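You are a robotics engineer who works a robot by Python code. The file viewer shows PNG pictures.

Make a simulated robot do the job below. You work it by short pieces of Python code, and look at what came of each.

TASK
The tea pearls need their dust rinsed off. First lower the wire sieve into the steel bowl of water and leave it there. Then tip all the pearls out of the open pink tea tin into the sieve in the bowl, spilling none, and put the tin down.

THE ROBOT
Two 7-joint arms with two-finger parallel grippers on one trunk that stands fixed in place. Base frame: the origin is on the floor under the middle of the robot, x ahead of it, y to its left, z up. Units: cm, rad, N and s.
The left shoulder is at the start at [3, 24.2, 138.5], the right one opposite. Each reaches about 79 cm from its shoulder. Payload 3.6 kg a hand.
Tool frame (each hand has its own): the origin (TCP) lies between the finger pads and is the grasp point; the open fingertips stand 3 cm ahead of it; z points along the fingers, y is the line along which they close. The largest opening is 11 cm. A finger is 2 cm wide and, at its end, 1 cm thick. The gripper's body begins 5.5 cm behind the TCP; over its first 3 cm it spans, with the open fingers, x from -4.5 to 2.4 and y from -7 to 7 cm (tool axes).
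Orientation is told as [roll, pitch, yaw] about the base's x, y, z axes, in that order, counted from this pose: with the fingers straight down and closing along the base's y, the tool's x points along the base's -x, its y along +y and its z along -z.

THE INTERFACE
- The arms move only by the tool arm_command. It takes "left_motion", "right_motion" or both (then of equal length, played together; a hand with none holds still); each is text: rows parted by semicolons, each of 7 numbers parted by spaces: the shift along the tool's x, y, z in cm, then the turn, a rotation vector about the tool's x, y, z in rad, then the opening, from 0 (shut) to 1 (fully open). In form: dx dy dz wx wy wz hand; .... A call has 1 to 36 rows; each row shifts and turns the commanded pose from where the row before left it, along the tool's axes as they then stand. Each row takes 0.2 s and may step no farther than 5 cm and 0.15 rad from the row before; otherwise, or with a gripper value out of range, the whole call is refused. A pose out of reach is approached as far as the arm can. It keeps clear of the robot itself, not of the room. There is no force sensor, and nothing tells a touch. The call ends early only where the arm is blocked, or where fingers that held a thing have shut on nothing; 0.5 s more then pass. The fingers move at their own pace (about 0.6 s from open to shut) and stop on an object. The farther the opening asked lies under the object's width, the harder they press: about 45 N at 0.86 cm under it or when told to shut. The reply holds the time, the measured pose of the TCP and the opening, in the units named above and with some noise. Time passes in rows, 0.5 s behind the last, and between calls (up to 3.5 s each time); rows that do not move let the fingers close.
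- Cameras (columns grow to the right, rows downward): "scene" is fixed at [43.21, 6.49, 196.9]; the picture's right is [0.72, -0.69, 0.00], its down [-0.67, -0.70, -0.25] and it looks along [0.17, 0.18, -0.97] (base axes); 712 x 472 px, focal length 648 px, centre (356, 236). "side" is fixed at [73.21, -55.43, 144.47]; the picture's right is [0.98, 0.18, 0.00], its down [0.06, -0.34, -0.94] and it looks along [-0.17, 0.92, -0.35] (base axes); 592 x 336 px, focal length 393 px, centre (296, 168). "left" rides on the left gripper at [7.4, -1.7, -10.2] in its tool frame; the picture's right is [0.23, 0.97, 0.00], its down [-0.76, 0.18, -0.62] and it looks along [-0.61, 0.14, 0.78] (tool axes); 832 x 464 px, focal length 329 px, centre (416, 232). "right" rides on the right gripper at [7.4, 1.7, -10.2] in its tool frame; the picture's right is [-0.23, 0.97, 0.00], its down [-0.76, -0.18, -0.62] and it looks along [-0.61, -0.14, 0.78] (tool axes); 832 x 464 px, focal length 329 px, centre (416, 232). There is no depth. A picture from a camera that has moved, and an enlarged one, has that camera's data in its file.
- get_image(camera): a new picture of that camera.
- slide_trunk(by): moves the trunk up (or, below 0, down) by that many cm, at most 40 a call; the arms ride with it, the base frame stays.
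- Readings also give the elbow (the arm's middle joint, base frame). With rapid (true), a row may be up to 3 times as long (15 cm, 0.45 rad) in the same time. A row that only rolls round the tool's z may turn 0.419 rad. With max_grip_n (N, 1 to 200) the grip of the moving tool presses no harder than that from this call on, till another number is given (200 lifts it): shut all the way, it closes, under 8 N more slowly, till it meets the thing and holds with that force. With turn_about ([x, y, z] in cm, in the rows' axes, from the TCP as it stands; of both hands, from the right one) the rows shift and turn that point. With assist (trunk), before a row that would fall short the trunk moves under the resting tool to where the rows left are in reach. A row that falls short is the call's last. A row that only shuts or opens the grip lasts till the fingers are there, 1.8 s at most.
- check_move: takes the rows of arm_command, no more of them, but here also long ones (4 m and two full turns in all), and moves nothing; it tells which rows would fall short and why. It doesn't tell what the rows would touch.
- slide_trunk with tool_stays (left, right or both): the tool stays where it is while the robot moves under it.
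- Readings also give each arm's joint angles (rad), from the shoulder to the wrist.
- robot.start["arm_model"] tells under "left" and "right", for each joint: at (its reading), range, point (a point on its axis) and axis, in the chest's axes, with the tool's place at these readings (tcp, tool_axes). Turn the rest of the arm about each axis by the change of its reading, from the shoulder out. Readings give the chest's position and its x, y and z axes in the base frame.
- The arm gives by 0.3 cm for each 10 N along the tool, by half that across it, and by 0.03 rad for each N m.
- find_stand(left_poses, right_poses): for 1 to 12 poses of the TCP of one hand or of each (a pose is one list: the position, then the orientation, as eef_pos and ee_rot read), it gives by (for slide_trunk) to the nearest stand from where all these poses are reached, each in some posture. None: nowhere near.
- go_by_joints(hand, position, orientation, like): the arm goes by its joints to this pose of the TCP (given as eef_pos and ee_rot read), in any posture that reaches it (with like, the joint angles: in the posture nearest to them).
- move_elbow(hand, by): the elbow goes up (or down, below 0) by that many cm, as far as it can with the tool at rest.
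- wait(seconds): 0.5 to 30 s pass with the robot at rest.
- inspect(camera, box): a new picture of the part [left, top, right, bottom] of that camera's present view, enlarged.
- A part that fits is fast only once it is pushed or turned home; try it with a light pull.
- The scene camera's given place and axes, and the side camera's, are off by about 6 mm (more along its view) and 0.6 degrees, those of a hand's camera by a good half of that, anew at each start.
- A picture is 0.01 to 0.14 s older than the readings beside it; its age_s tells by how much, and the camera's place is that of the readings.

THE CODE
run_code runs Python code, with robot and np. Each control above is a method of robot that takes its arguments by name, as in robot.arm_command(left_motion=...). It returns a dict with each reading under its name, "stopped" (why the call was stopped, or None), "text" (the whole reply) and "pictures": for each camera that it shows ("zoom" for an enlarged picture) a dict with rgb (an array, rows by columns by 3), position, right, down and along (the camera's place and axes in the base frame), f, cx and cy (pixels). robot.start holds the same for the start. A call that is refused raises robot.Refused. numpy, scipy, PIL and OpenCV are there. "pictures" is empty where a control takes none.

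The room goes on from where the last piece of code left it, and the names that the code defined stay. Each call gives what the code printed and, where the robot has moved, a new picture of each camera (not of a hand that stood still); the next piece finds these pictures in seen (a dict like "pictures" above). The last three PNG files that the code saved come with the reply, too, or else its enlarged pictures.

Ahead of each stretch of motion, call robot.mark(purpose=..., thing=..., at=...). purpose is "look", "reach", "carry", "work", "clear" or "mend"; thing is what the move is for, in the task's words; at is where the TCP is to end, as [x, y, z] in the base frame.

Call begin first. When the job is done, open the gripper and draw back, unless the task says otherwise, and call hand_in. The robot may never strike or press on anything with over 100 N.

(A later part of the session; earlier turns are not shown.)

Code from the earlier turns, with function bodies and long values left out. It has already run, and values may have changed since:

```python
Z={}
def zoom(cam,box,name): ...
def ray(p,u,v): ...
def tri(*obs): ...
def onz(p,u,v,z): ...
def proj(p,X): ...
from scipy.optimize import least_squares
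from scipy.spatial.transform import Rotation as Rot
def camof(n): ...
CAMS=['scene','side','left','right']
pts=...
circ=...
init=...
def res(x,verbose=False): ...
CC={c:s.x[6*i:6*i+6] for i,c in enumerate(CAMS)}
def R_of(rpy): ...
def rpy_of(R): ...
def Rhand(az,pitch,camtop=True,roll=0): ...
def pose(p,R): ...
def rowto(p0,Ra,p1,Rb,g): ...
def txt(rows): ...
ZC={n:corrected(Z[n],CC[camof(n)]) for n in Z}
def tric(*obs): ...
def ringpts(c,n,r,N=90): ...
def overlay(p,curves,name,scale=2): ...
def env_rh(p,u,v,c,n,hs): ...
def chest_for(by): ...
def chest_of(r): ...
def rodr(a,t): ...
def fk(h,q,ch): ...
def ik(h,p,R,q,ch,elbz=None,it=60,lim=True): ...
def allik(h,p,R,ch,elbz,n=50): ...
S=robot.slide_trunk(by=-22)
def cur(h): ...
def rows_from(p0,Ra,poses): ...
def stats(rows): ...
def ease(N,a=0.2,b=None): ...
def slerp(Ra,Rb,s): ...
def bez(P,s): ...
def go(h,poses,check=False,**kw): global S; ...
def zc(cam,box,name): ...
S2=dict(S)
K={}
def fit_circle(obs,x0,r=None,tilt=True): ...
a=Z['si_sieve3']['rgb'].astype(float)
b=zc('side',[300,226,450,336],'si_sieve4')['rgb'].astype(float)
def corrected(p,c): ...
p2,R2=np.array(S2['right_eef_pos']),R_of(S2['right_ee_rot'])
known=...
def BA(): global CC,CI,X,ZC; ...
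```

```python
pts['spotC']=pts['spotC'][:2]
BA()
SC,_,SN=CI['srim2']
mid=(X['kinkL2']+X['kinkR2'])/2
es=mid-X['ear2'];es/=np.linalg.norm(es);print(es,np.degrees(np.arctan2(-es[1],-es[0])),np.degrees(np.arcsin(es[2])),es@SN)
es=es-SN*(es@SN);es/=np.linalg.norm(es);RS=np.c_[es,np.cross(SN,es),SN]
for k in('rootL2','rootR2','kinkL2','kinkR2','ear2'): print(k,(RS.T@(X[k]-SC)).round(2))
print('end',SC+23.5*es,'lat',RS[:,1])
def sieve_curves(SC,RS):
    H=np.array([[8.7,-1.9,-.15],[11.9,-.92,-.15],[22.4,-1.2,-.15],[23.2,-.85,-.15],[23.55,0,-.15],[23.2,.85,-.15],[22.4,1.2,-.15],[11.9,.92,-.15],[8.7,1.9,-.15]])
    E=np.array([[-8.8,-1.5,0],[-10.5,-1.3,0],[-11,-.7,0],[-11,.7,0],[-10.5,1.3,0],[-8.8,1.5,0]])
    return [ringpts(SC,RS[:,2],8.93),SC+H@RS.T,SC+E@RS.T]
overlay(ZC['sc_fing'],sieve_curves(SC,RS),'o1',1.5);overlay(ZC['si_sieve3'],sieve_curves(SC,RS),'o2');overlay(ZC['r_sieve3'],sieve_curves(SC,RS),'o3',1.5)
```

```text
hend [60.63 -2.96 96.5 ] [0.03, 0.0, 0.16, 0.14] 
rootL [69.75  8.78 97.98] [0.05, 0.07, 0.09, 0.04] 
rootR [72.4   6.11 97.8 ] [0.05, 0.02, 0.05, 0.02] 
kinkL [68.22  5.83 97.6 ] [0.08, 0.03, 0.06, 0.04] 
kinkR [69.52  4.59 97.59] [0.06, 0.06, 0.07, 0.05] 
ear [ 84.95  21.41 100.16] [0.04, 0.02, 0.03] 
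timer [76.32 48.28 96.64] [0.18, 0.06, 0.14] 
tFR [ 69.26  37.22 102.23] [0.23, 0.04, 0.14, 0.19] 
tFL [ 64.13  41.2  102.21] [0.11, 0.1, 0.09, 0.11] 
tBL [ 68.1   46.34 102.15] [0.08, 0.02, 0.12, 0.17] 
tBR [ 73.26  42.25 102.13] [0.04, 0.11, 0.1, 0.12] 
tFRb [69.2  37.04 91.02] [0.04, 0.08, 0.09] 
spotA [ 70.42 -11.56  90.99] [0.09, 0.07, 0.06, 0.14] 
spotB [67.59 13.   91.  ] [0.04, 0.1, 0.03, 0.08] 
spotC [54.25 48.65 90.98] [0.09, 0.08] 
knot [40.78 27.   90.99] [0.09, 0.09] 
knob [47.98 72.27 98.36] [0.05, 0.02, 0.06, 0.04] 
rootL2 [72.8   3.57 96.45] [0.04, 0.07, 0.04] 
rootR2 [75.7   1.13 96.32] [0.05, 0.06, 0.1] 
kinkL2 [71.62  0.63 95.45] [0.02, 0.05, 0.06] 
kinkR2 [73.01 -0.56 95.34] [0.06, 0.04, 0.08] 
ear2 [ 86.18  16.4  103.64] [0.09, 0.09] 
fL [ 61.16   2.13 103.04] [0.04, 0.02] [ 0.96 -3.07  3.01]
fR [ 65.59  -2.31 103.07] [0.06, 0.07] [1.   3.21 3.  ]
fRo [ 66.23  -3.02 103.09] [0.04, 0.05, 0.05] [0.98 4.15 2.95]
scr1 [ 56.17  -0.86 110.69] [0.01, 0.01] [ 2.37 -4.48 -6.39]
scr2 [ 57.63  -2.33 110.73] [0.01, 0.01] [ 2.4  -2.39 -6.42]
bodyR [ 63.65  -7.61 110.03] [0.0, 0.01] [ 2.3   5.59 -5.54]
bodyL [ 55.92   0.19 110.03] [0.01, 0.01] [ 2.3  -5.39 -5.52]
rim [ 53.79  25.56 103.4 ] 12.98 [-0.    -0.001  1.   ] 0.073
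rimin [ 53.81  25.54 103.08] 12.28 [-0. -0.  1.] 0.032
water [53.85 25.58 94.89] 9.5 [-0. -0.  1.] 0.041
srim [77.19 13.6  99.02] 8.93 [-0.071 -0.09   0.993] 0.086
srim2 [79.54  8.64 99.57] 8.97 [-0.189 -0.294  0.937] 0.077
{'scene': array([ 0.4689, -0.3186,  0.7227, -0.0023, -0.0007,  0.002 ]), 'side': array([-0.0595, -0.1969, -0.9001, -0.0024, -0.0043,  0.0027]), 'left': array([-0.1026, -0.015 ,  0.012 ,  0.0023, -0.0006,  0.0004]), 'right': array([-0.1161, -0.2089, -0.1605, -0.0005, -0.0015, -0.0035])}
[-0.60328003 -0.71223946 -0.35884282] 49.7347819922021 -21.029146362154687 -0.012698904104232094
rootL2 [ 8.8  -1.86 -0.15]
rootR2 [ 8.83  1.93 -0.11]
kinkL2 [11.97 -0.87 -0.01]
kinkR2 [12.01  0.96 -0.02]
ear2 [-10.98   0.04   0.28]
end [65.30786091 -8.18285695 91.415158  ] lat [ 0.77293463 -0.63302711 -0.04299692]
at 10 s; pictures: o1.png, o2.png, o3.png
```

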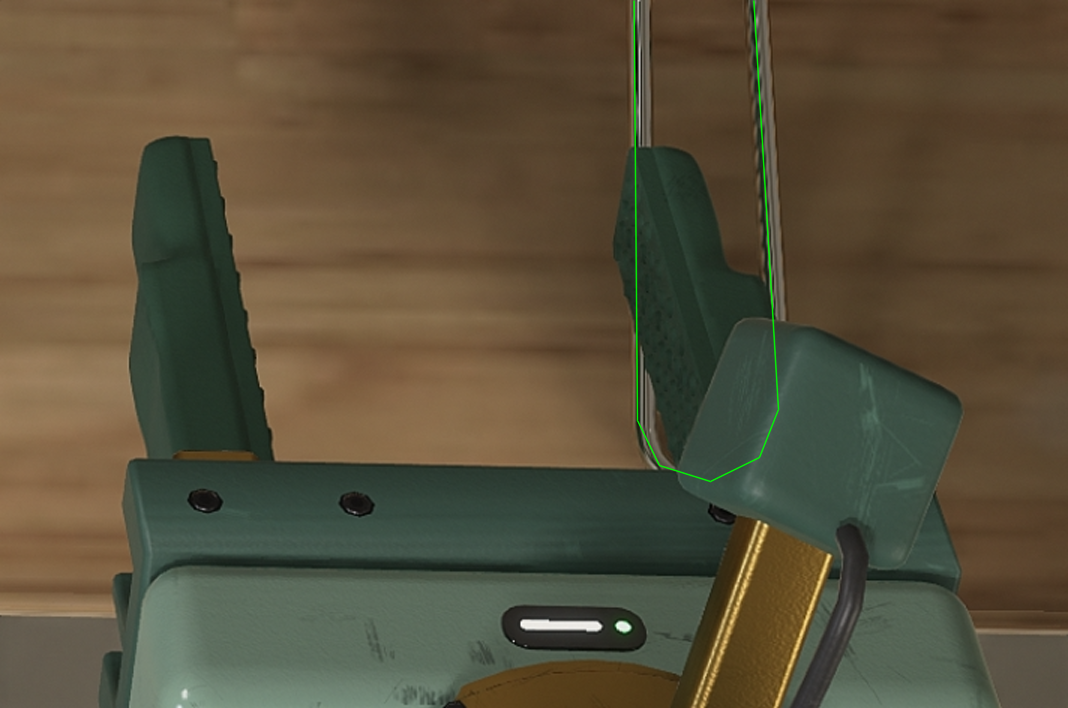

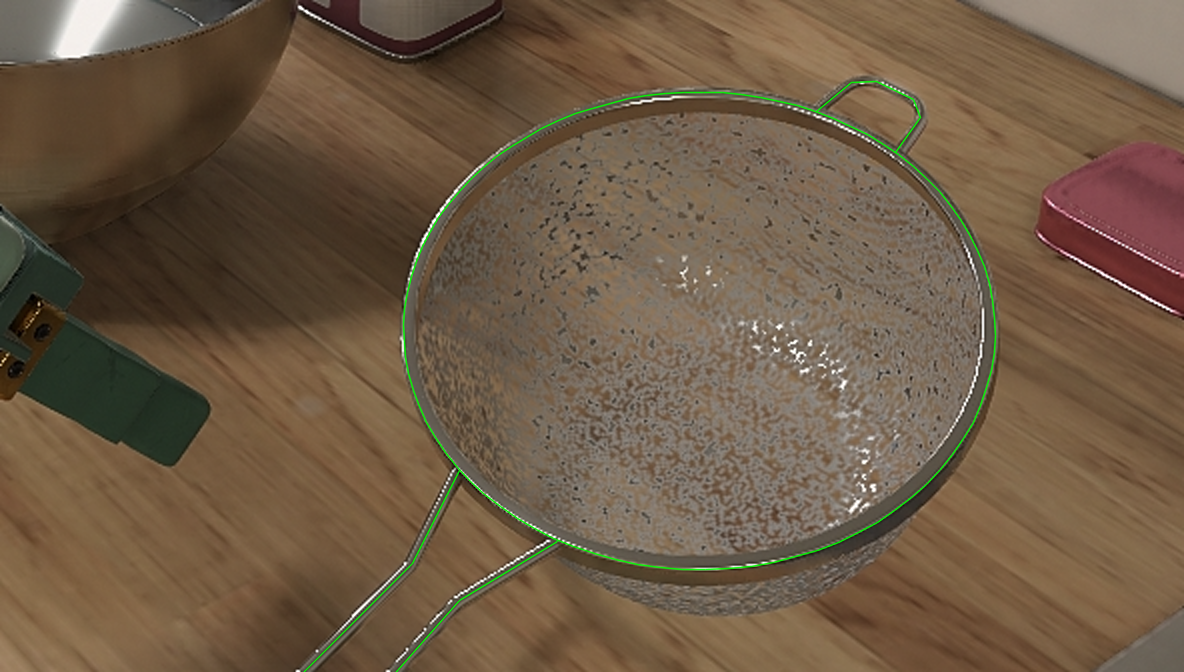

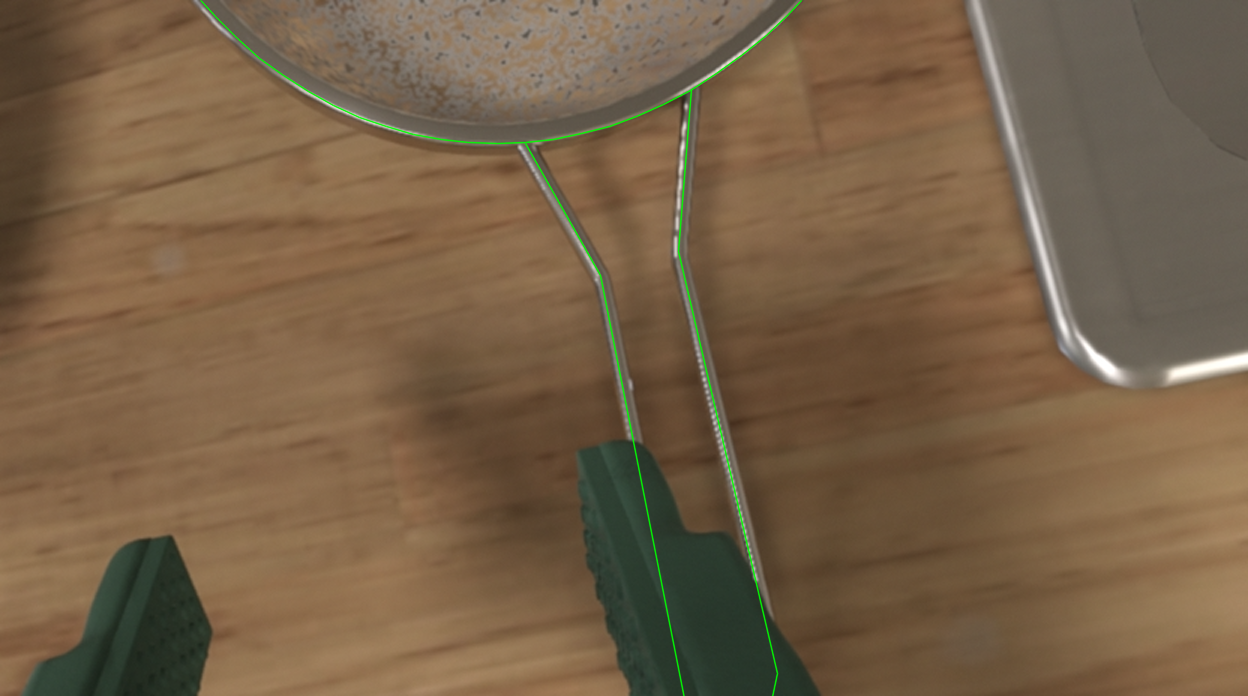

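```python
def on_tool_plane(n,u,v,p,R,ax,val):
    c,d=ray(ZC[n],u,v);c=R.T@(c-p);d=R.T@d;return (c+d*(val-c[ax])/d[ax]).round(2)
print('box',on_tool_plane('si_fing',85,173,p2,R2,1,2.2),on_tool_plane('si_fing',22,145,p2,R2,1,2.2),'body',on_tool_plane('si_fing',176,185,p2,R2,1,5.5))
phi=np.radians(55.3)
# tool axes in the sieve's frame (s toward handle, lateral, up)
zt=np.array([-np.cos(phi),0,-np.sin(phi)]);xt=np.array([-np.sin(phi),0,np.cos(phi)])
Rst=np.c_[xt,np.cross(zt,xt),zt];pst=np.array([16,0.05,-0.1])-0.7*zt
G=SC+RS@pst;Rg=RS@Rst;print('G',G.round(2),rpy_of(Rg).round(3))
print('lowest tip',min((G+Rg@np.array([-1,y,3]))[2] for y in(-4.1,4.1)))
BC=np.array([53.8,25.56,0])
def sieveR(az,t):
    az=np.radians(az);t=np.radians(t);e=np.array([np.cos(az)*np.cos(t),np.sin(az)*np.cos(t),np.sin(t)]);n=np.array([-np.cos(az)*np.sin(t),-np.sin(az)*np.sin(t),np.cos(t)]);return np.c_[e,np.cross(n,e),n]
HAZ=-128;eh=np.array([np.cos(np.radians(HAZ)),np.sin(np.radians(HAZ)),0])
RSf=sieveR(HAZ,19.3);SCf=BC+1.1*eh+[0,0,99.75]
print('release',(SCf+RSf@pst).round(2),rpy_of(RSf@Rst).round(3))
p0,Ra=cur('right')
app=[(bez([p0,G+[-3,-3,8],G+[-1.5,-1.8,4],G],s),slerp(Ra,Rg,min(1,s*1.25)),0.55) for s in ease(9,0.25,0.4)]
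def carry(SC,RS,N=26,top=3):
    out=[]
    for s in ease(N,0.2,0.25):
        c=bez([SC,SC+[0,0,14],SC+[-5,3,24],SCf+[4,-3,24],SCf+[0,0,18],SCf+[0,0,10],SCf+[0,0,top]],s)
        w=np.clip((s-0.06)/0.78,0,1);R=slerp(RS,RSf,w*w*(3-2*w));out.append((c,R))
    return out
prof=[(8.95,0),(8.85,-1.1),(8.3,-2),(7.9,-3),(7.5,-4),(7.15,-5),(6.6,-6),(5.7,-7),(4.3,-7.7),(2.5,-8.0),(0.1,-8.1)]
SP=np.vstack([ringpts(np.array([0,0,h]),np.array([0,0,1.]),r,48) for r,h in prof]+[np.array([[s_,y,-.3] for s_ in np.arange(9,23.8,.3) for y in(-1.1,1.1)]),np.array([[-11.2,y,0] for y in(-1,0,1)])])
bp=np.array([(0,91.25),(4.8,91.25),(6,92),(7.5,93),(8.6,94),(9.5,94.9),(10.25,96),(10.8,97),(11.2,98),(11.5,99),(11.9,101),(12.25,103.1),(12.95,103.45)])
BP=np.vstack([np.linspace(a,b,12) for a,b in zip(bp[:-1],bp[1:])])
def bowl_gap(P):
    rz=np.c_[np.linalg.norm(P[:,:2]-BC[:2],axis=1),P[:,2]];return np.linalg.norm(rz[:,None]-BP[None],axis=2).min()
cp=carry(SC,RS)
for c,R in cp: print(c.round(1),round(bowl_gap(c+SP@R.T),2),round((c+SP@R.T)[:,2].min(),1),end=' | ')
print('final',bowl_gap(SCf+SP@RSf.T))
go('right',app+[(c+R@pst,R@Rst,0) for c,R in cp]+[(SCf+RSf@pst,RSf@Rst,0)],check=True)
```

```text
box [-4.24  2.2  -6.47] [-4.33  2.2  -9.99] body [-2.27  5.5  -5.39]
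G [69.56 -3.27 94.32] [-0.075  0.959 -2.318]
lowest tip 91.60943272976294
release [ 43.73  12.59 105.62] [ 0.     0.269 -2.234]
[ 79.5   8.6 100. ] 9.51 91.3 | [ 79.5   8.7 101.1] 9.13 92.4 | [ 79.4   8.7 103.1] 8.75 94.3 | [ 79.1   8.9 105.6] 8.51 96.9 | [ 78.3   9.4 108.6] 8.53 99.9 | [ 77.   10.1 111.6] 8.46 102.9 | [ 75.4  11.1 114.1] 7.96 105.5 | [ 73.4  12.3 116.2] 7.6 107.7 | [ 71.1  13.7 117.7] 7.59 109.4 | [ 68.7  15.1 118.8] 7.65 110.6 | [ 66.2  16.6 119.4] 7.9 111.2 | [ 63.8  18.  119.5] 7.96 111.4 | [ 61.6  19.4 119.2] 7.69 111.0 | [ 59.5  20.6 118.5] 7.28 110.2 | [ 57.8  21.7 117.4] 7.01 109.1 | [ 56.3  22.6 116.1] 6.52 107.6 | [ 55.1  23.4 114.5] 5.94 105.9 | [ 54.3  23.9 112.7] 5.23 104.0 | [ 53.7  24.3 110.7] 4.35 102.0 | [ 53.3  24.5 108.6] 3.25 99.9 | [ 53.2  24.6 106.8] 2.68 98.1 | [ 53.1  24.7 105.4] 2.45 96.7 | [ 53.1  24.7 104.2] 2.23 95.5 | [ 53.1  24.7 103.4] 2.08 94.7 | [ 53.1  24.7 102.9] 1.95 94.2 | [ 53.1  24.7 102.8] 1.91 94.1 | final 0.07534496719142557
(36, np.float64(3.72), np.float64(0.066))
every row is in reach
at 10 s; pictures: scene, side
```

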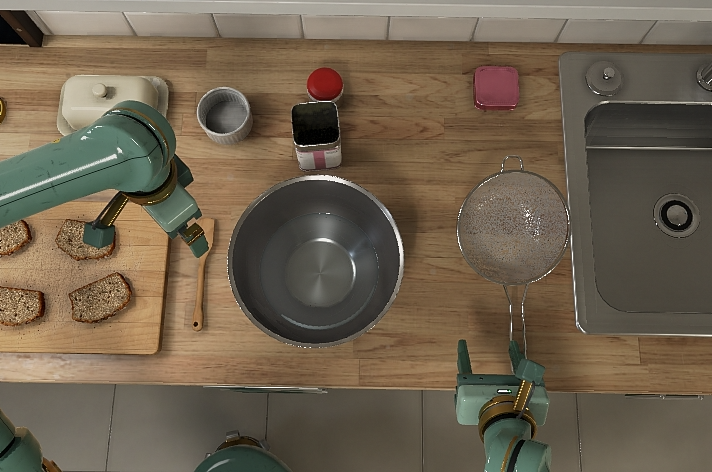

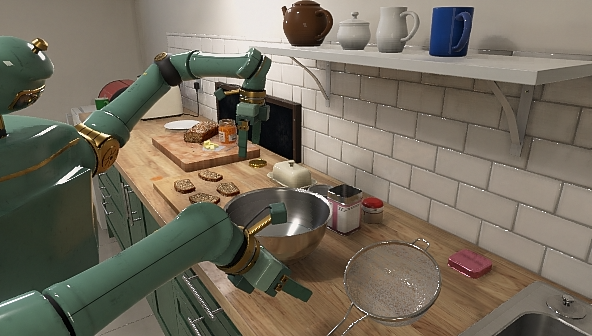

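```python
a=Z['si_sieve3']['rgb'].astype(float);b=zc('side',[300,226,450,336],'si_sieve4')['rgb'].astype(float);d=np.abs(a-b).mean();print(d)
if d<2:
    robot.mark(purpose='reach',thing='wire sieve',at=[float(v) for v in G.round(1)])
    go('right',app)
    for cam,box,n in(('scene',[425,145,590,385],'sc_a'),('side',[300,226,450,336],'si_a'),('right',[240,0,640,280],'r_a')):
        overlay(zc(cam,box,n),sieve_curves(SC,RS),n,1.5)
```

```text
0.7982994154869155
(9, np.float64(2.53), np.float64(0.042))
time_s: 12.3
left_eef_pos: [42.88, 40.92, 115.46]
left_ee_rot: [0.0, 0.102, 0.002]
left_opening: 11.0
left_joint angles: [-0.215, 2.149, 0.545, 1.686, 2.857, -2.082, 1.098]
left_elbow: [17.2, 49.48, 132.25]
right_eef_pos: [69.6, -3.29, 94.39]
right_ee_rot: [-0.077, 0.959, -2.319]
right_opening: 6.17
right_joint angles: [1.407, 0.367, -1.335, 1.124, -1.799, 0.698, -0.468]
right_elbow: [36.91, -32.61, 107.21]
right joints allow a turn about the tool's z of: [4.014, -2.443]
trunk travel left (down, up): [-27.9, 48.4]
chest position: [6.07, 0.06, 116.53]
chest axes: [[0.9859, 0.0, -0.1673], [0.0, 1.0, -0.0001], [0.1673, 0.0001, 0.9859]] None
at 12 s; pictures: scene, right, side, sc_a.png, si_a.png, r_a.png
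```

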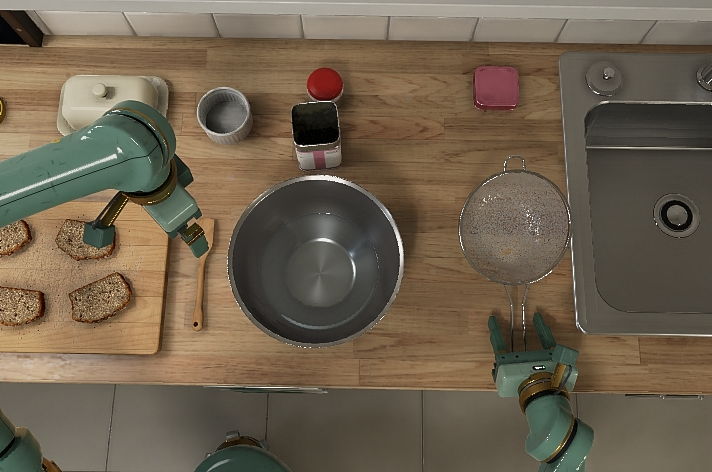

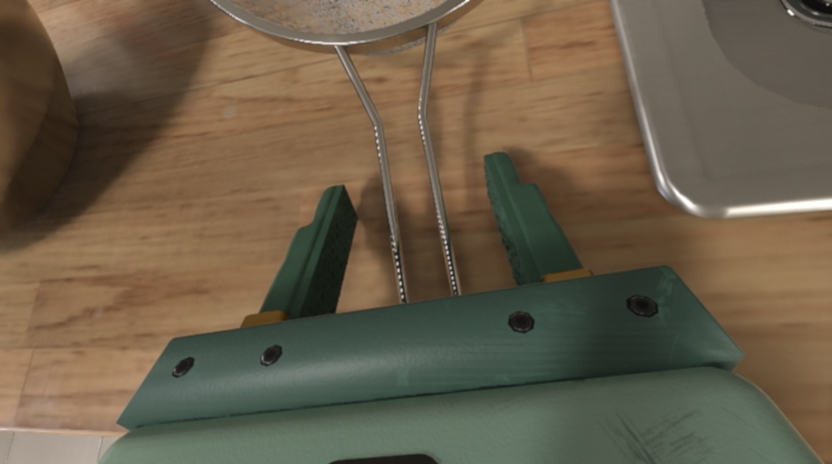

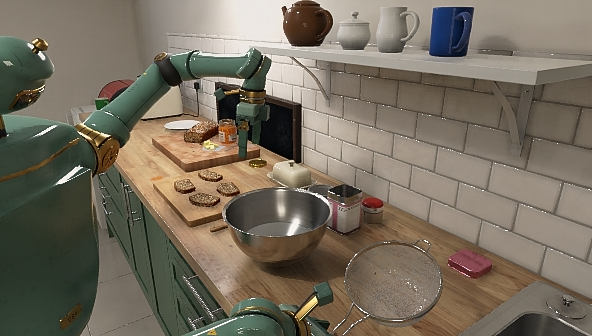

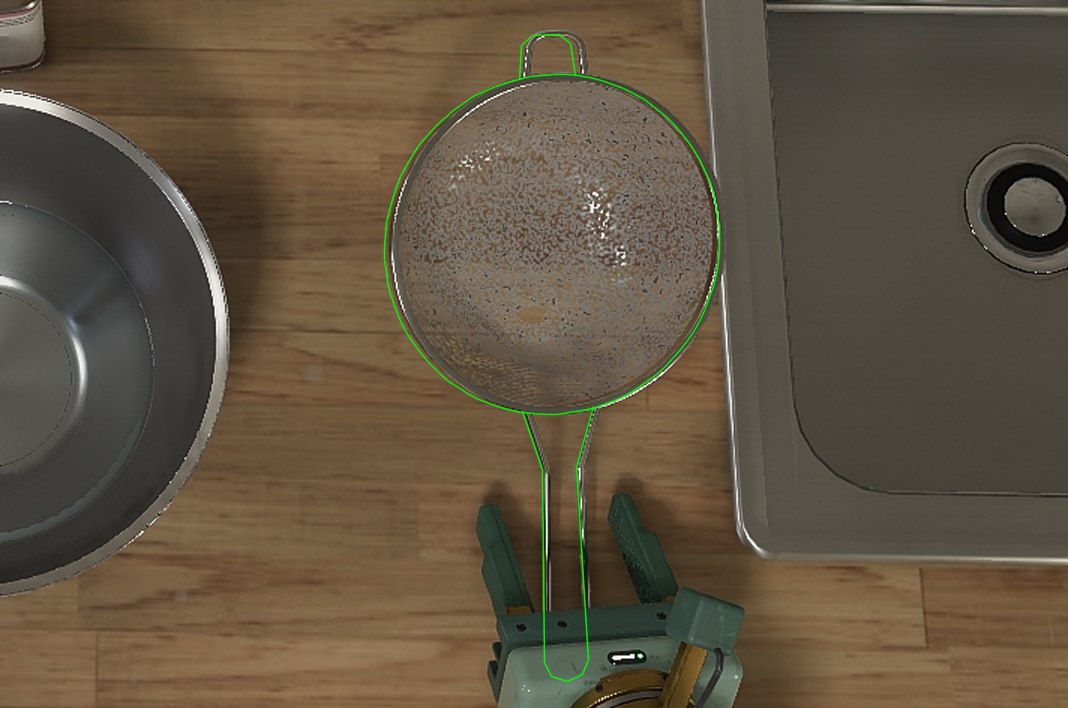

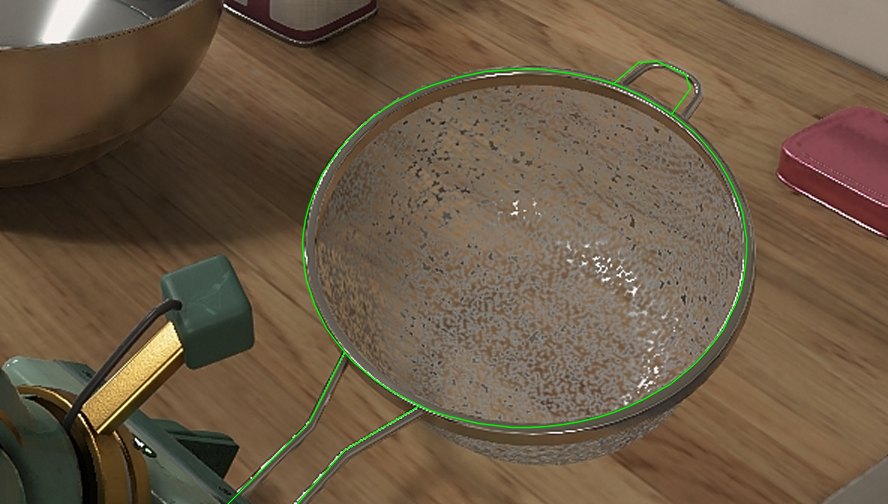

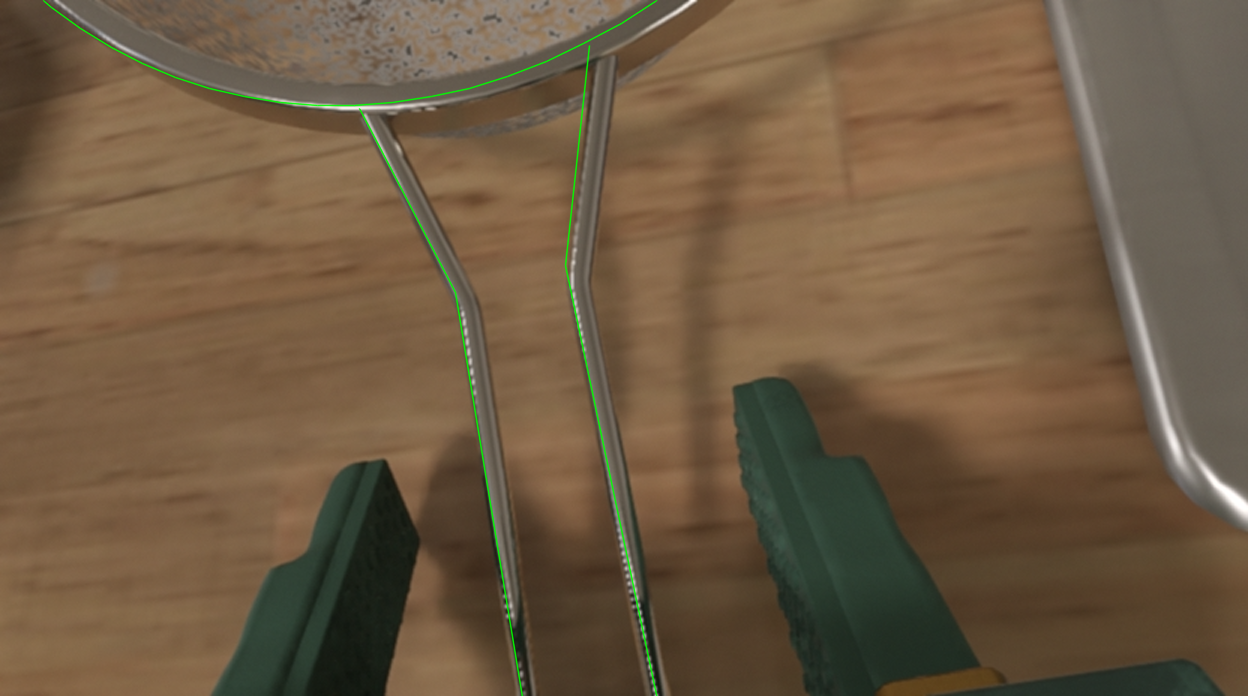

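```python
r=robot.arm_command(right_motion='0 0 0 0 0 0 0',max_grip_n=40);S={**S,**r};print(r['text'])
p,R=cur('right');RSn=R@Rst.T;SCn=p-RSn@pst
for cam,box,n in(('scene',[425,145,590,385],'sc_a'),('side',[300,226,450,336],'si_a'),('right',[240,0,640,280],'r_a')):
    overlay(zc(cam,box,n),sieve_curves(SCn,RSn),n,1.5)
```

```text
time_s: 13.7
left_eef_pos: [42.89, 40.93, 115.46]
left_ee_rot: [0.0, 0.102, 0.002]
left_opening: 11.0
left_joint angles: [-0.215, 2.149, 0.545, 1.686, 2.857, -2.082, 1.098]
left_elbow: [17.2, 49.48, 132.25]
right_eef_pos: [69.55, -3.37, 94.28]
right_ee_rot: [-0.078, 0.958, -2.319]
right_opening: 2.54
right_joint angles: [1.408, 0.367, -1.335, 1.122, -1.796, 0.703, -0.471]
right_elbow: [36.42, -32.83, 107.34]
right joints allow a turn about the tool's z of: [4.014, -2.443]
trunk travel left (down, up): [-27.9, 48.4]
chest position: [6.08, 0.07, 116.53]
chest axes: [[0.9859, 0.0, -0.1674], [0.0, 1.0, -0.0001], [0.1674, 0.0001, 0.9859]]
at 14 s; pictures: scene, right, side, sc_a.png, si_a.png, r_a.png
```

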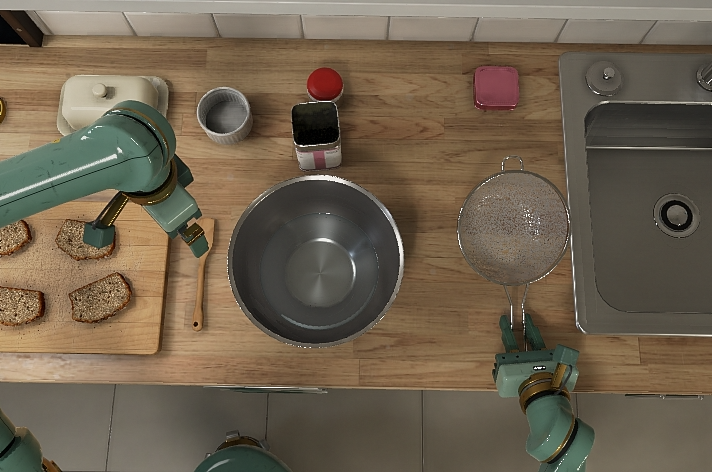

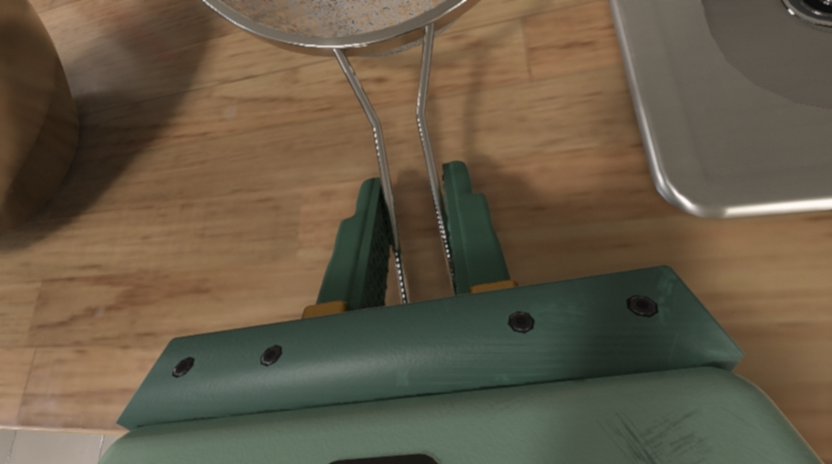

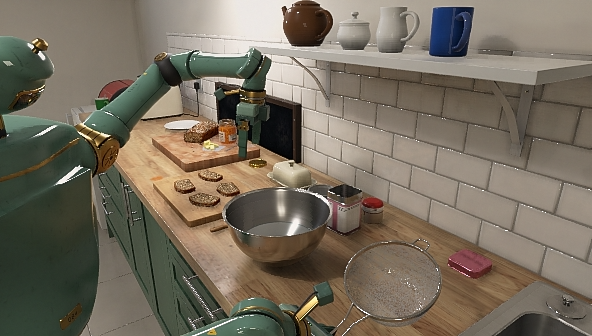

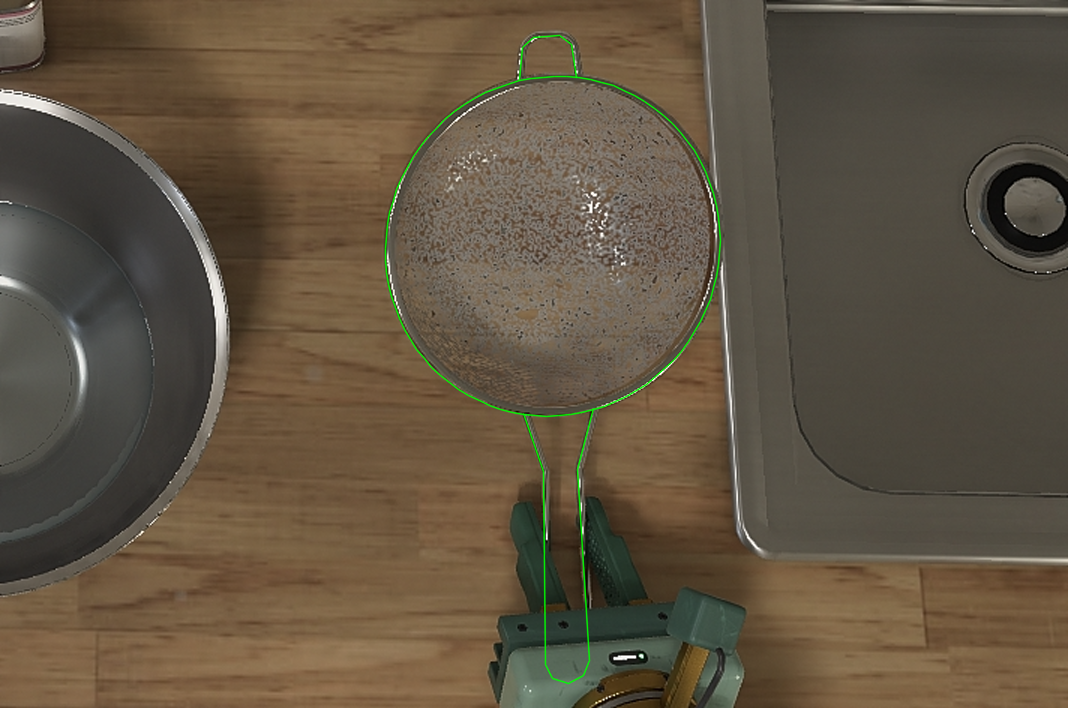

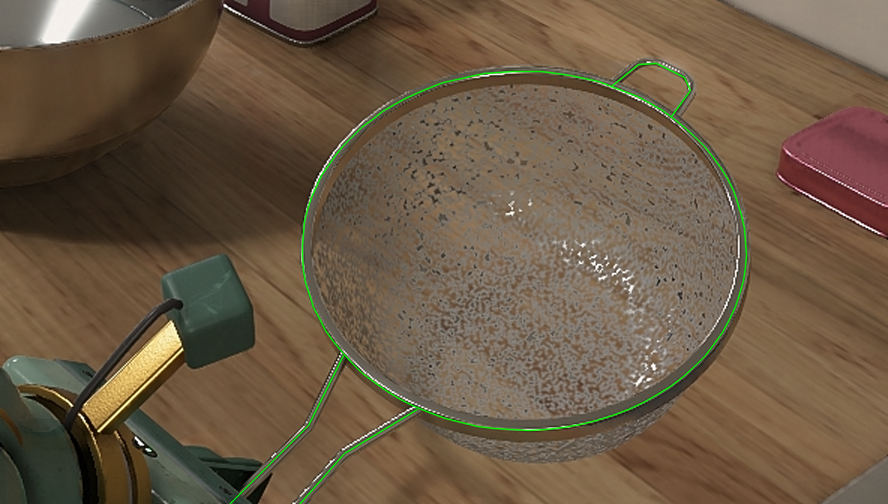

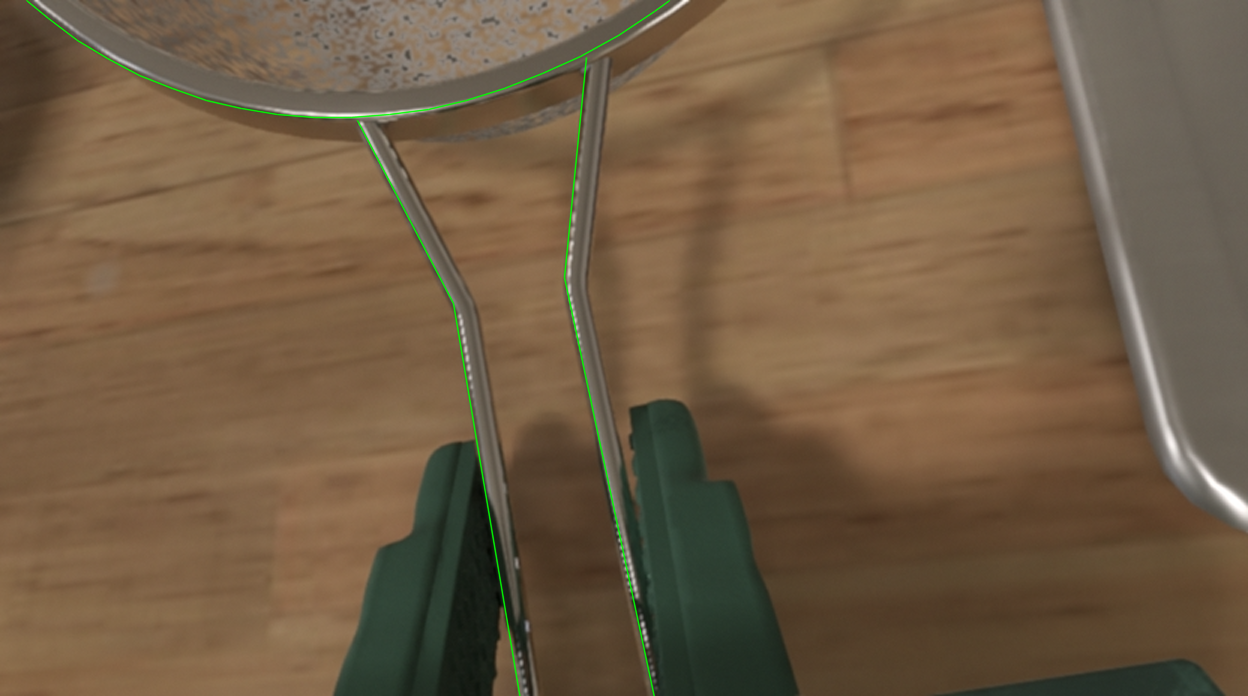

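```python
def show_sieve(boxes):
    p,R=cur('right');RSn=R@Rst.T;SCn=p-RSn@pst
    for cam,box,n in zip(('scene','side','right'),boxes,('sc_a','si_a','r_a')):
        overlay(zc(cam,box,n),sieve_curves(SCn,RSn)+[ringpts(BC+[0,0,103.4],np.array([0,0,1.]),12.98)],n,1.5)
    return SCn,RSn
robot.mark(purpose='carry',thing='wire sieve',at=[43.7,12.6,105.7])
c1=SCn+[-2.5,1.5,12.5];R1=slerp(RSn,RSf,0.15)
lift=[]
for s in ease(9,0.4,0.35):
    c=bez([SCn,SCn+[0,0,7],c1],s);R=slerp(RSn,R1,s*s);lift.append((c+R@pst,R@Rst,0))
go('right',lift)
SCn,RSn=show_sieve([[415,130,600,400],[290,175,460,325],[240,0,640,280]])
```

```text
(9, np.float64(2.6), np.float64(0.024))
time_s: 15.9
left_eef_pos: [42.9, 40.92, 115.45]
left_ee_rot: [0.0, 0.102, 0.002]
left_opening: 11.0
left_joint angles: [-0.215, 2.149, 0.545, 1.686, 2.857, -2.082, 1.098]
left_elbow: [17.2, 49.48, 132.25]
right_eef_pos: [66.88, -2.32, 108.57]
right_ee_rot: [-0.053, 0.859, -2.294]
right_opening: 2.55
right_joint angles: [1.724, 0.407, -1.388, 1.297, -1.874, 1.026, -0.271]
right_elbow: [37.67, -33.84, 116.49]
right joints allow a turn about the tool's z of: [3.665, -2.618]
trunk travel left (down, up): [-27.9, 48.4]
chest position: [6.09, 0.07, 116.53]
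chest axes: [[0.9859, 0.0, -0.1675], [0.0, 1.0, -0.0001], [0.1675, 0.0001, 0.9859]] None
at 16 s; pictures: scene, right, side, sc_a.png, si_a.png, r_a.png
```

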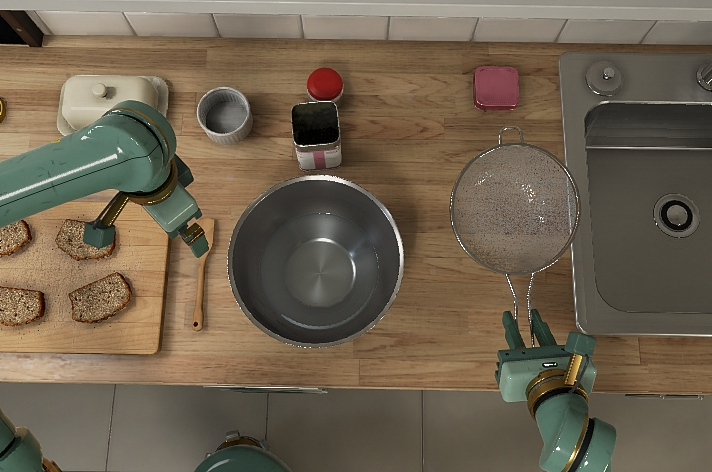

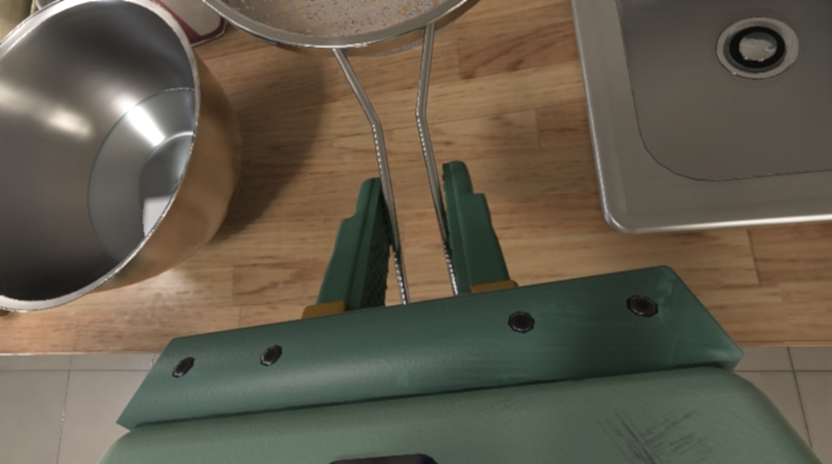

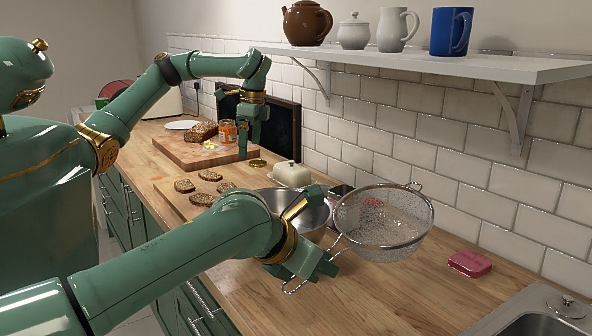

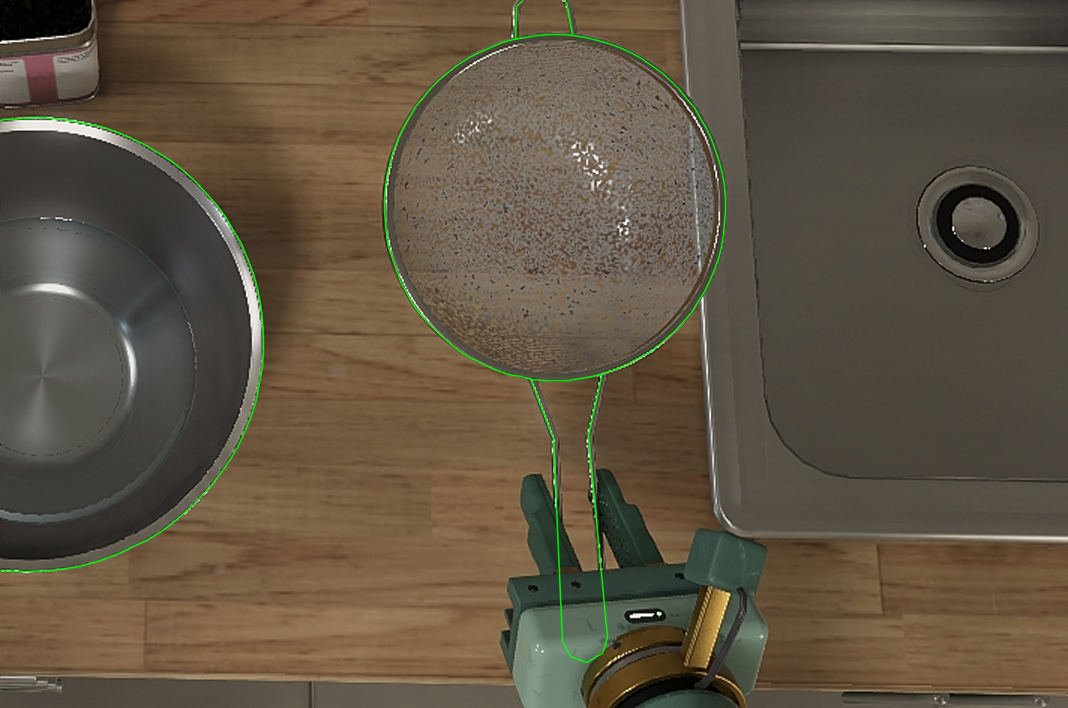

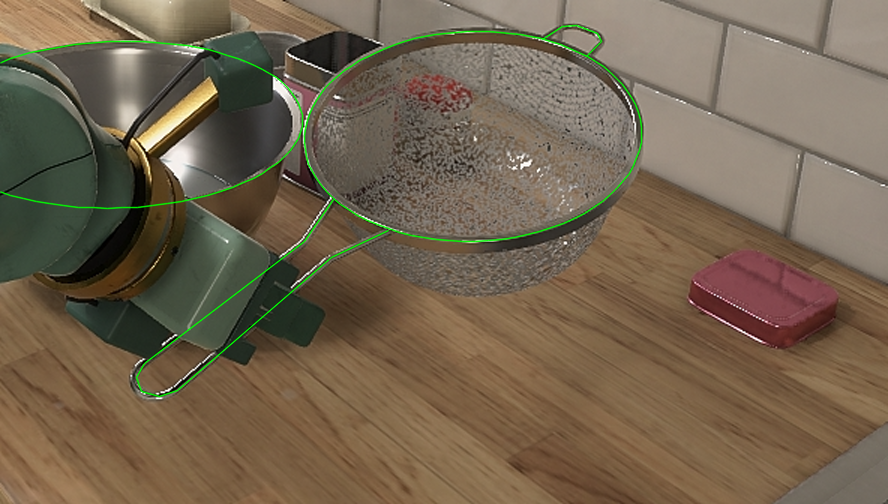

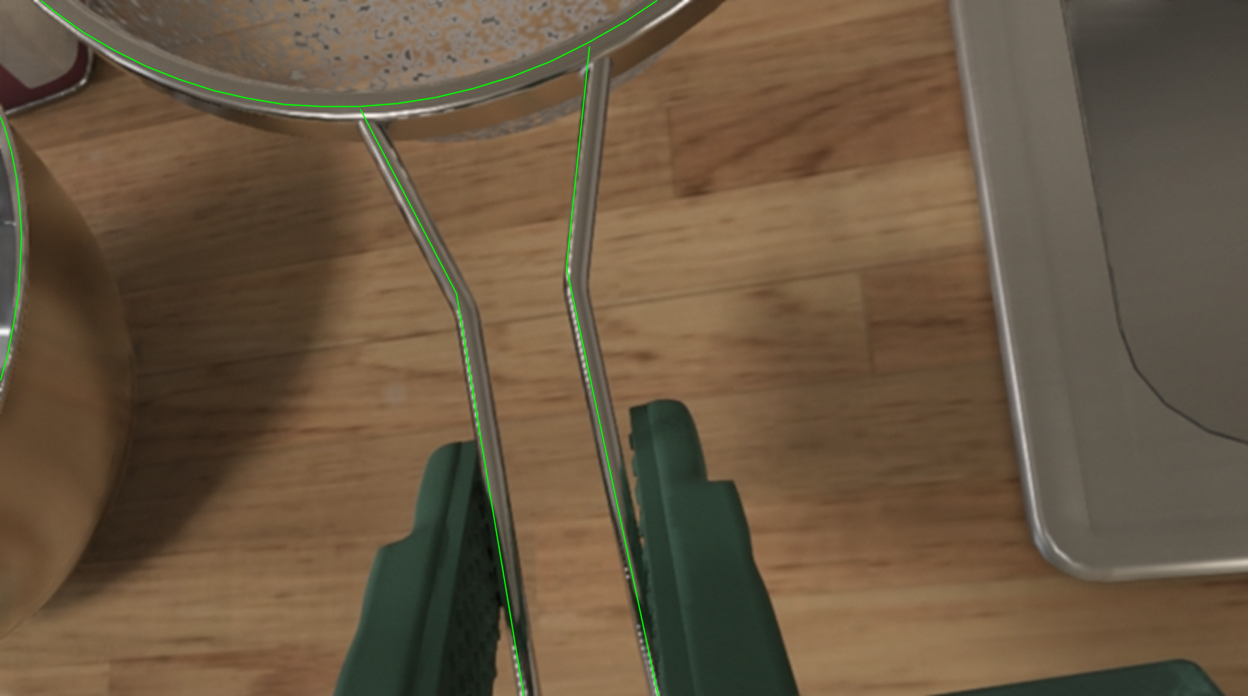

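```python
cp=[]
for s in ease(21,0.2,0.35):
    c=bez([SCn,SCn+[-5,3,6],SCf+[5,-3.5,20],SCf+[0,0,16],SCf+[0,0,9],SCf+[0,0,2.5]],s)
    w=np.clip(s/0.8,0,1);cp.append((c,slerp(RSn,RSf,w*w*(3-2*w))))
gaps=[round(float(bowl_gap(c+SP@R.T)),1) for c,R in cp];print(gaps)
if min(gaps)>1.4:
    go('right',[(c+R@pst,R@Rst,0) for c,R in cp])
    SCn,RSn=show_sieve([[205,160,425,420],[180,160,350,280],[120,0,680,320]])
    print(SCn,SCf)
```

```text
[8.6, 8.3, 7.5, 6.5, 5.8, 5.5, 5.5, 5.4, 5.2, 5.2, 5.0, 4.8, 4.3, 3.6, 2.8, 2.5, 2.3, 2.1, 1.9, 1.8, 1.8]
(21, np.float64(3.59), np.float64(0.073))
time_s: 20.6
left_eef_pos: [42.88, 40.94, 115.45]
left_ee_rot: [0.0, 0.102, 0.002]
left_opening: 11.0
left_joint angles: [-0.213, 2.149, 0.543, 1.686, 2.857, -2.084, 1.098]
left_elbow: [17.17, 49.38, 132.16]
right_eef_pos: [43.65, 12.73, 108.03]
right_ee_rot: [0.0, 0.27, -2.232]
right_opening: 2.55
right_joint angles: [2.079, -0.038, -1.611, 1.529, -1.859, 1.571, 0.206]
right_elbow: [37.19, -20.08, 126.46]
right joints allow a turn about the tool's z of: [3.142, -3.142]
trunk travel left (down, up): [-27.9, 48.4]
chest position: [6.08, 0.08, 116.5]
chest axes: [[0.9859, 0.0, -0.1676], [0.0, 1.0, -0.0003], [0.1676, 0.0003, 0.9859]] None
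[ 53.02228558  24.8575156  102.17996669] [53.12277238 24.69318817 99.75      ]
at 21 s; pictures: scene, right, side, sc_a.png, si_a.png, r_a.png
```

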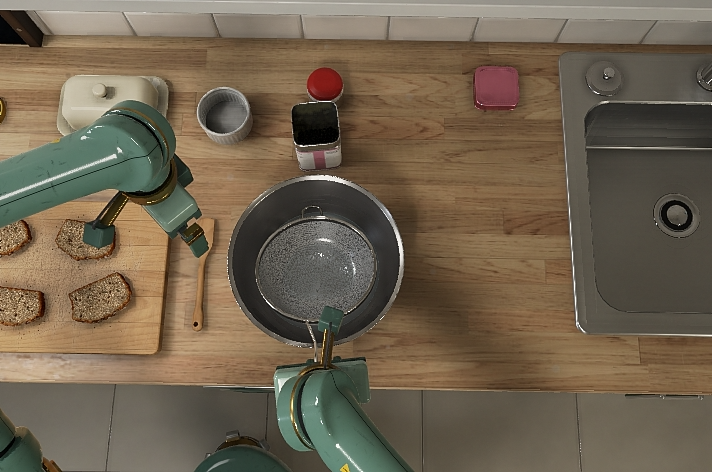

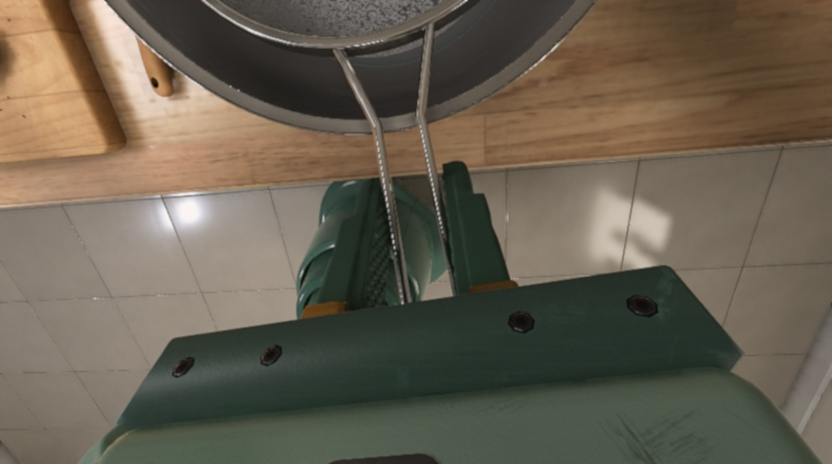

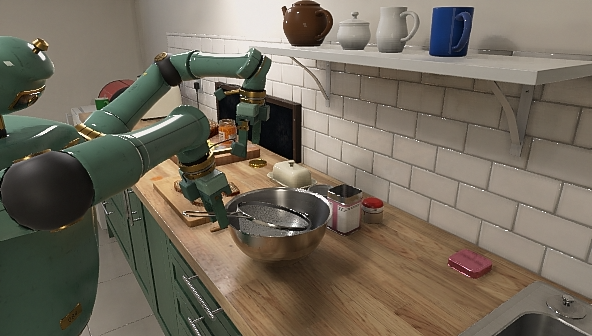

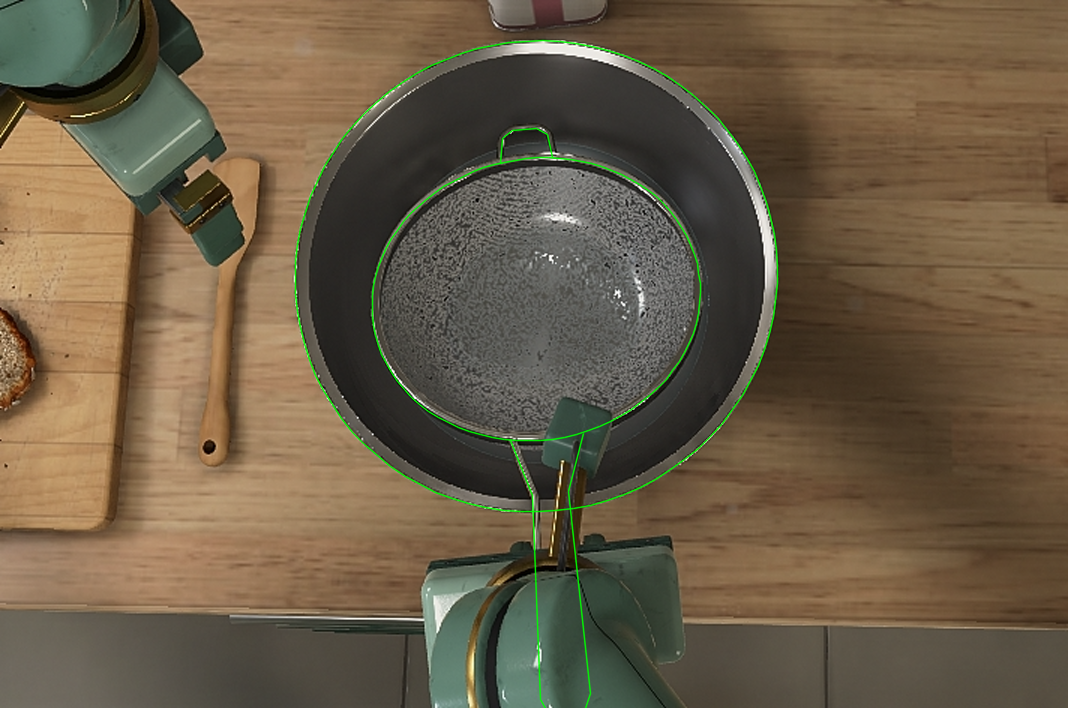

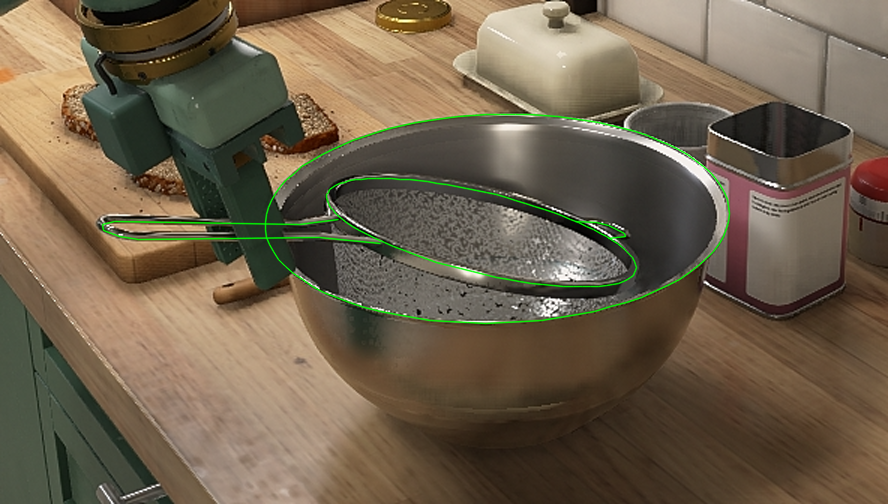

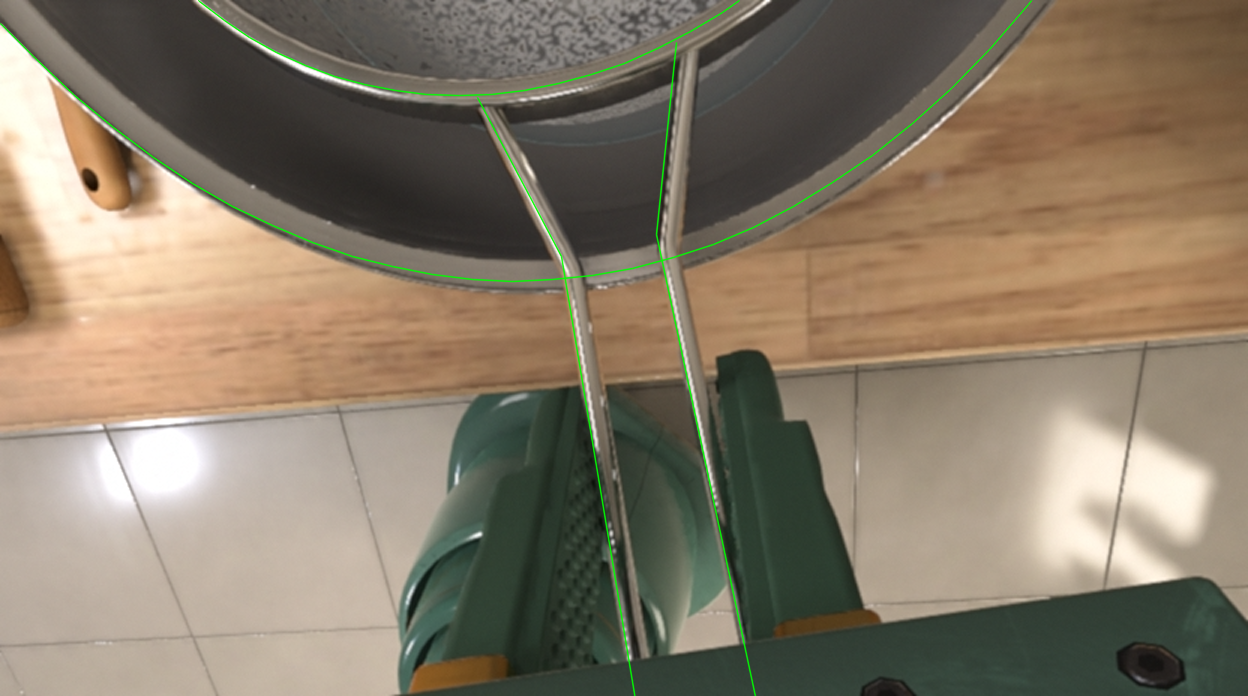

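```python
p0,Ra=cur('right')
go('right',[(p0+s*np.array([0.05,-0.05,-2.35]),Ra,0) for s in ease(6,0.3,0.5)])
SCn,RSn=show_sieve([[205,160,425,420],[180,160,350,280],[120,0,680,320]]);print(SCn)
```

```text
(6, np.float64(0.65), np.float64(0.0))
time_s: 22.3
left_eef_pos: [42.89, 40.93, 115.45]
left_ee_rot: [0.0, 0.102, 0.002]
left_opening: 11.0
left_joint angles: [-0.213, 2.149, 0.543, 1.686, 2.857, -2.084, 1.098]
left_elbow: [17.17, 49.38, 132.16]
right_eef_pos: [43.82, 12.61, 105.7]
right_ee_rot: [0.0, 0.272, -2.234]
right_opening: 2.56
right_joint angles: [2.037, -0.033, -1.637, 1.559, -1.89, 1.532, 0.244]
right_elbow: [37.71, -20.17, 125.36]
right joints allow a turn about the tool's z of: [3.142, -3.142]
trunk travel left (down, up): [-27.9, 48.4]
chest position: [6.09, 0.08, 116.5]
chest axes: [[0.9858, 0.0, -0.1677], [0.0, 1.0, -0.0002], [0.1677, 0.0002, 0.9858]] None
[53.22370605 24.72794255 99.88063217]
at 22 s; pictures: scene, right, side, sc_a.png, si_a.png, r_a.png
```

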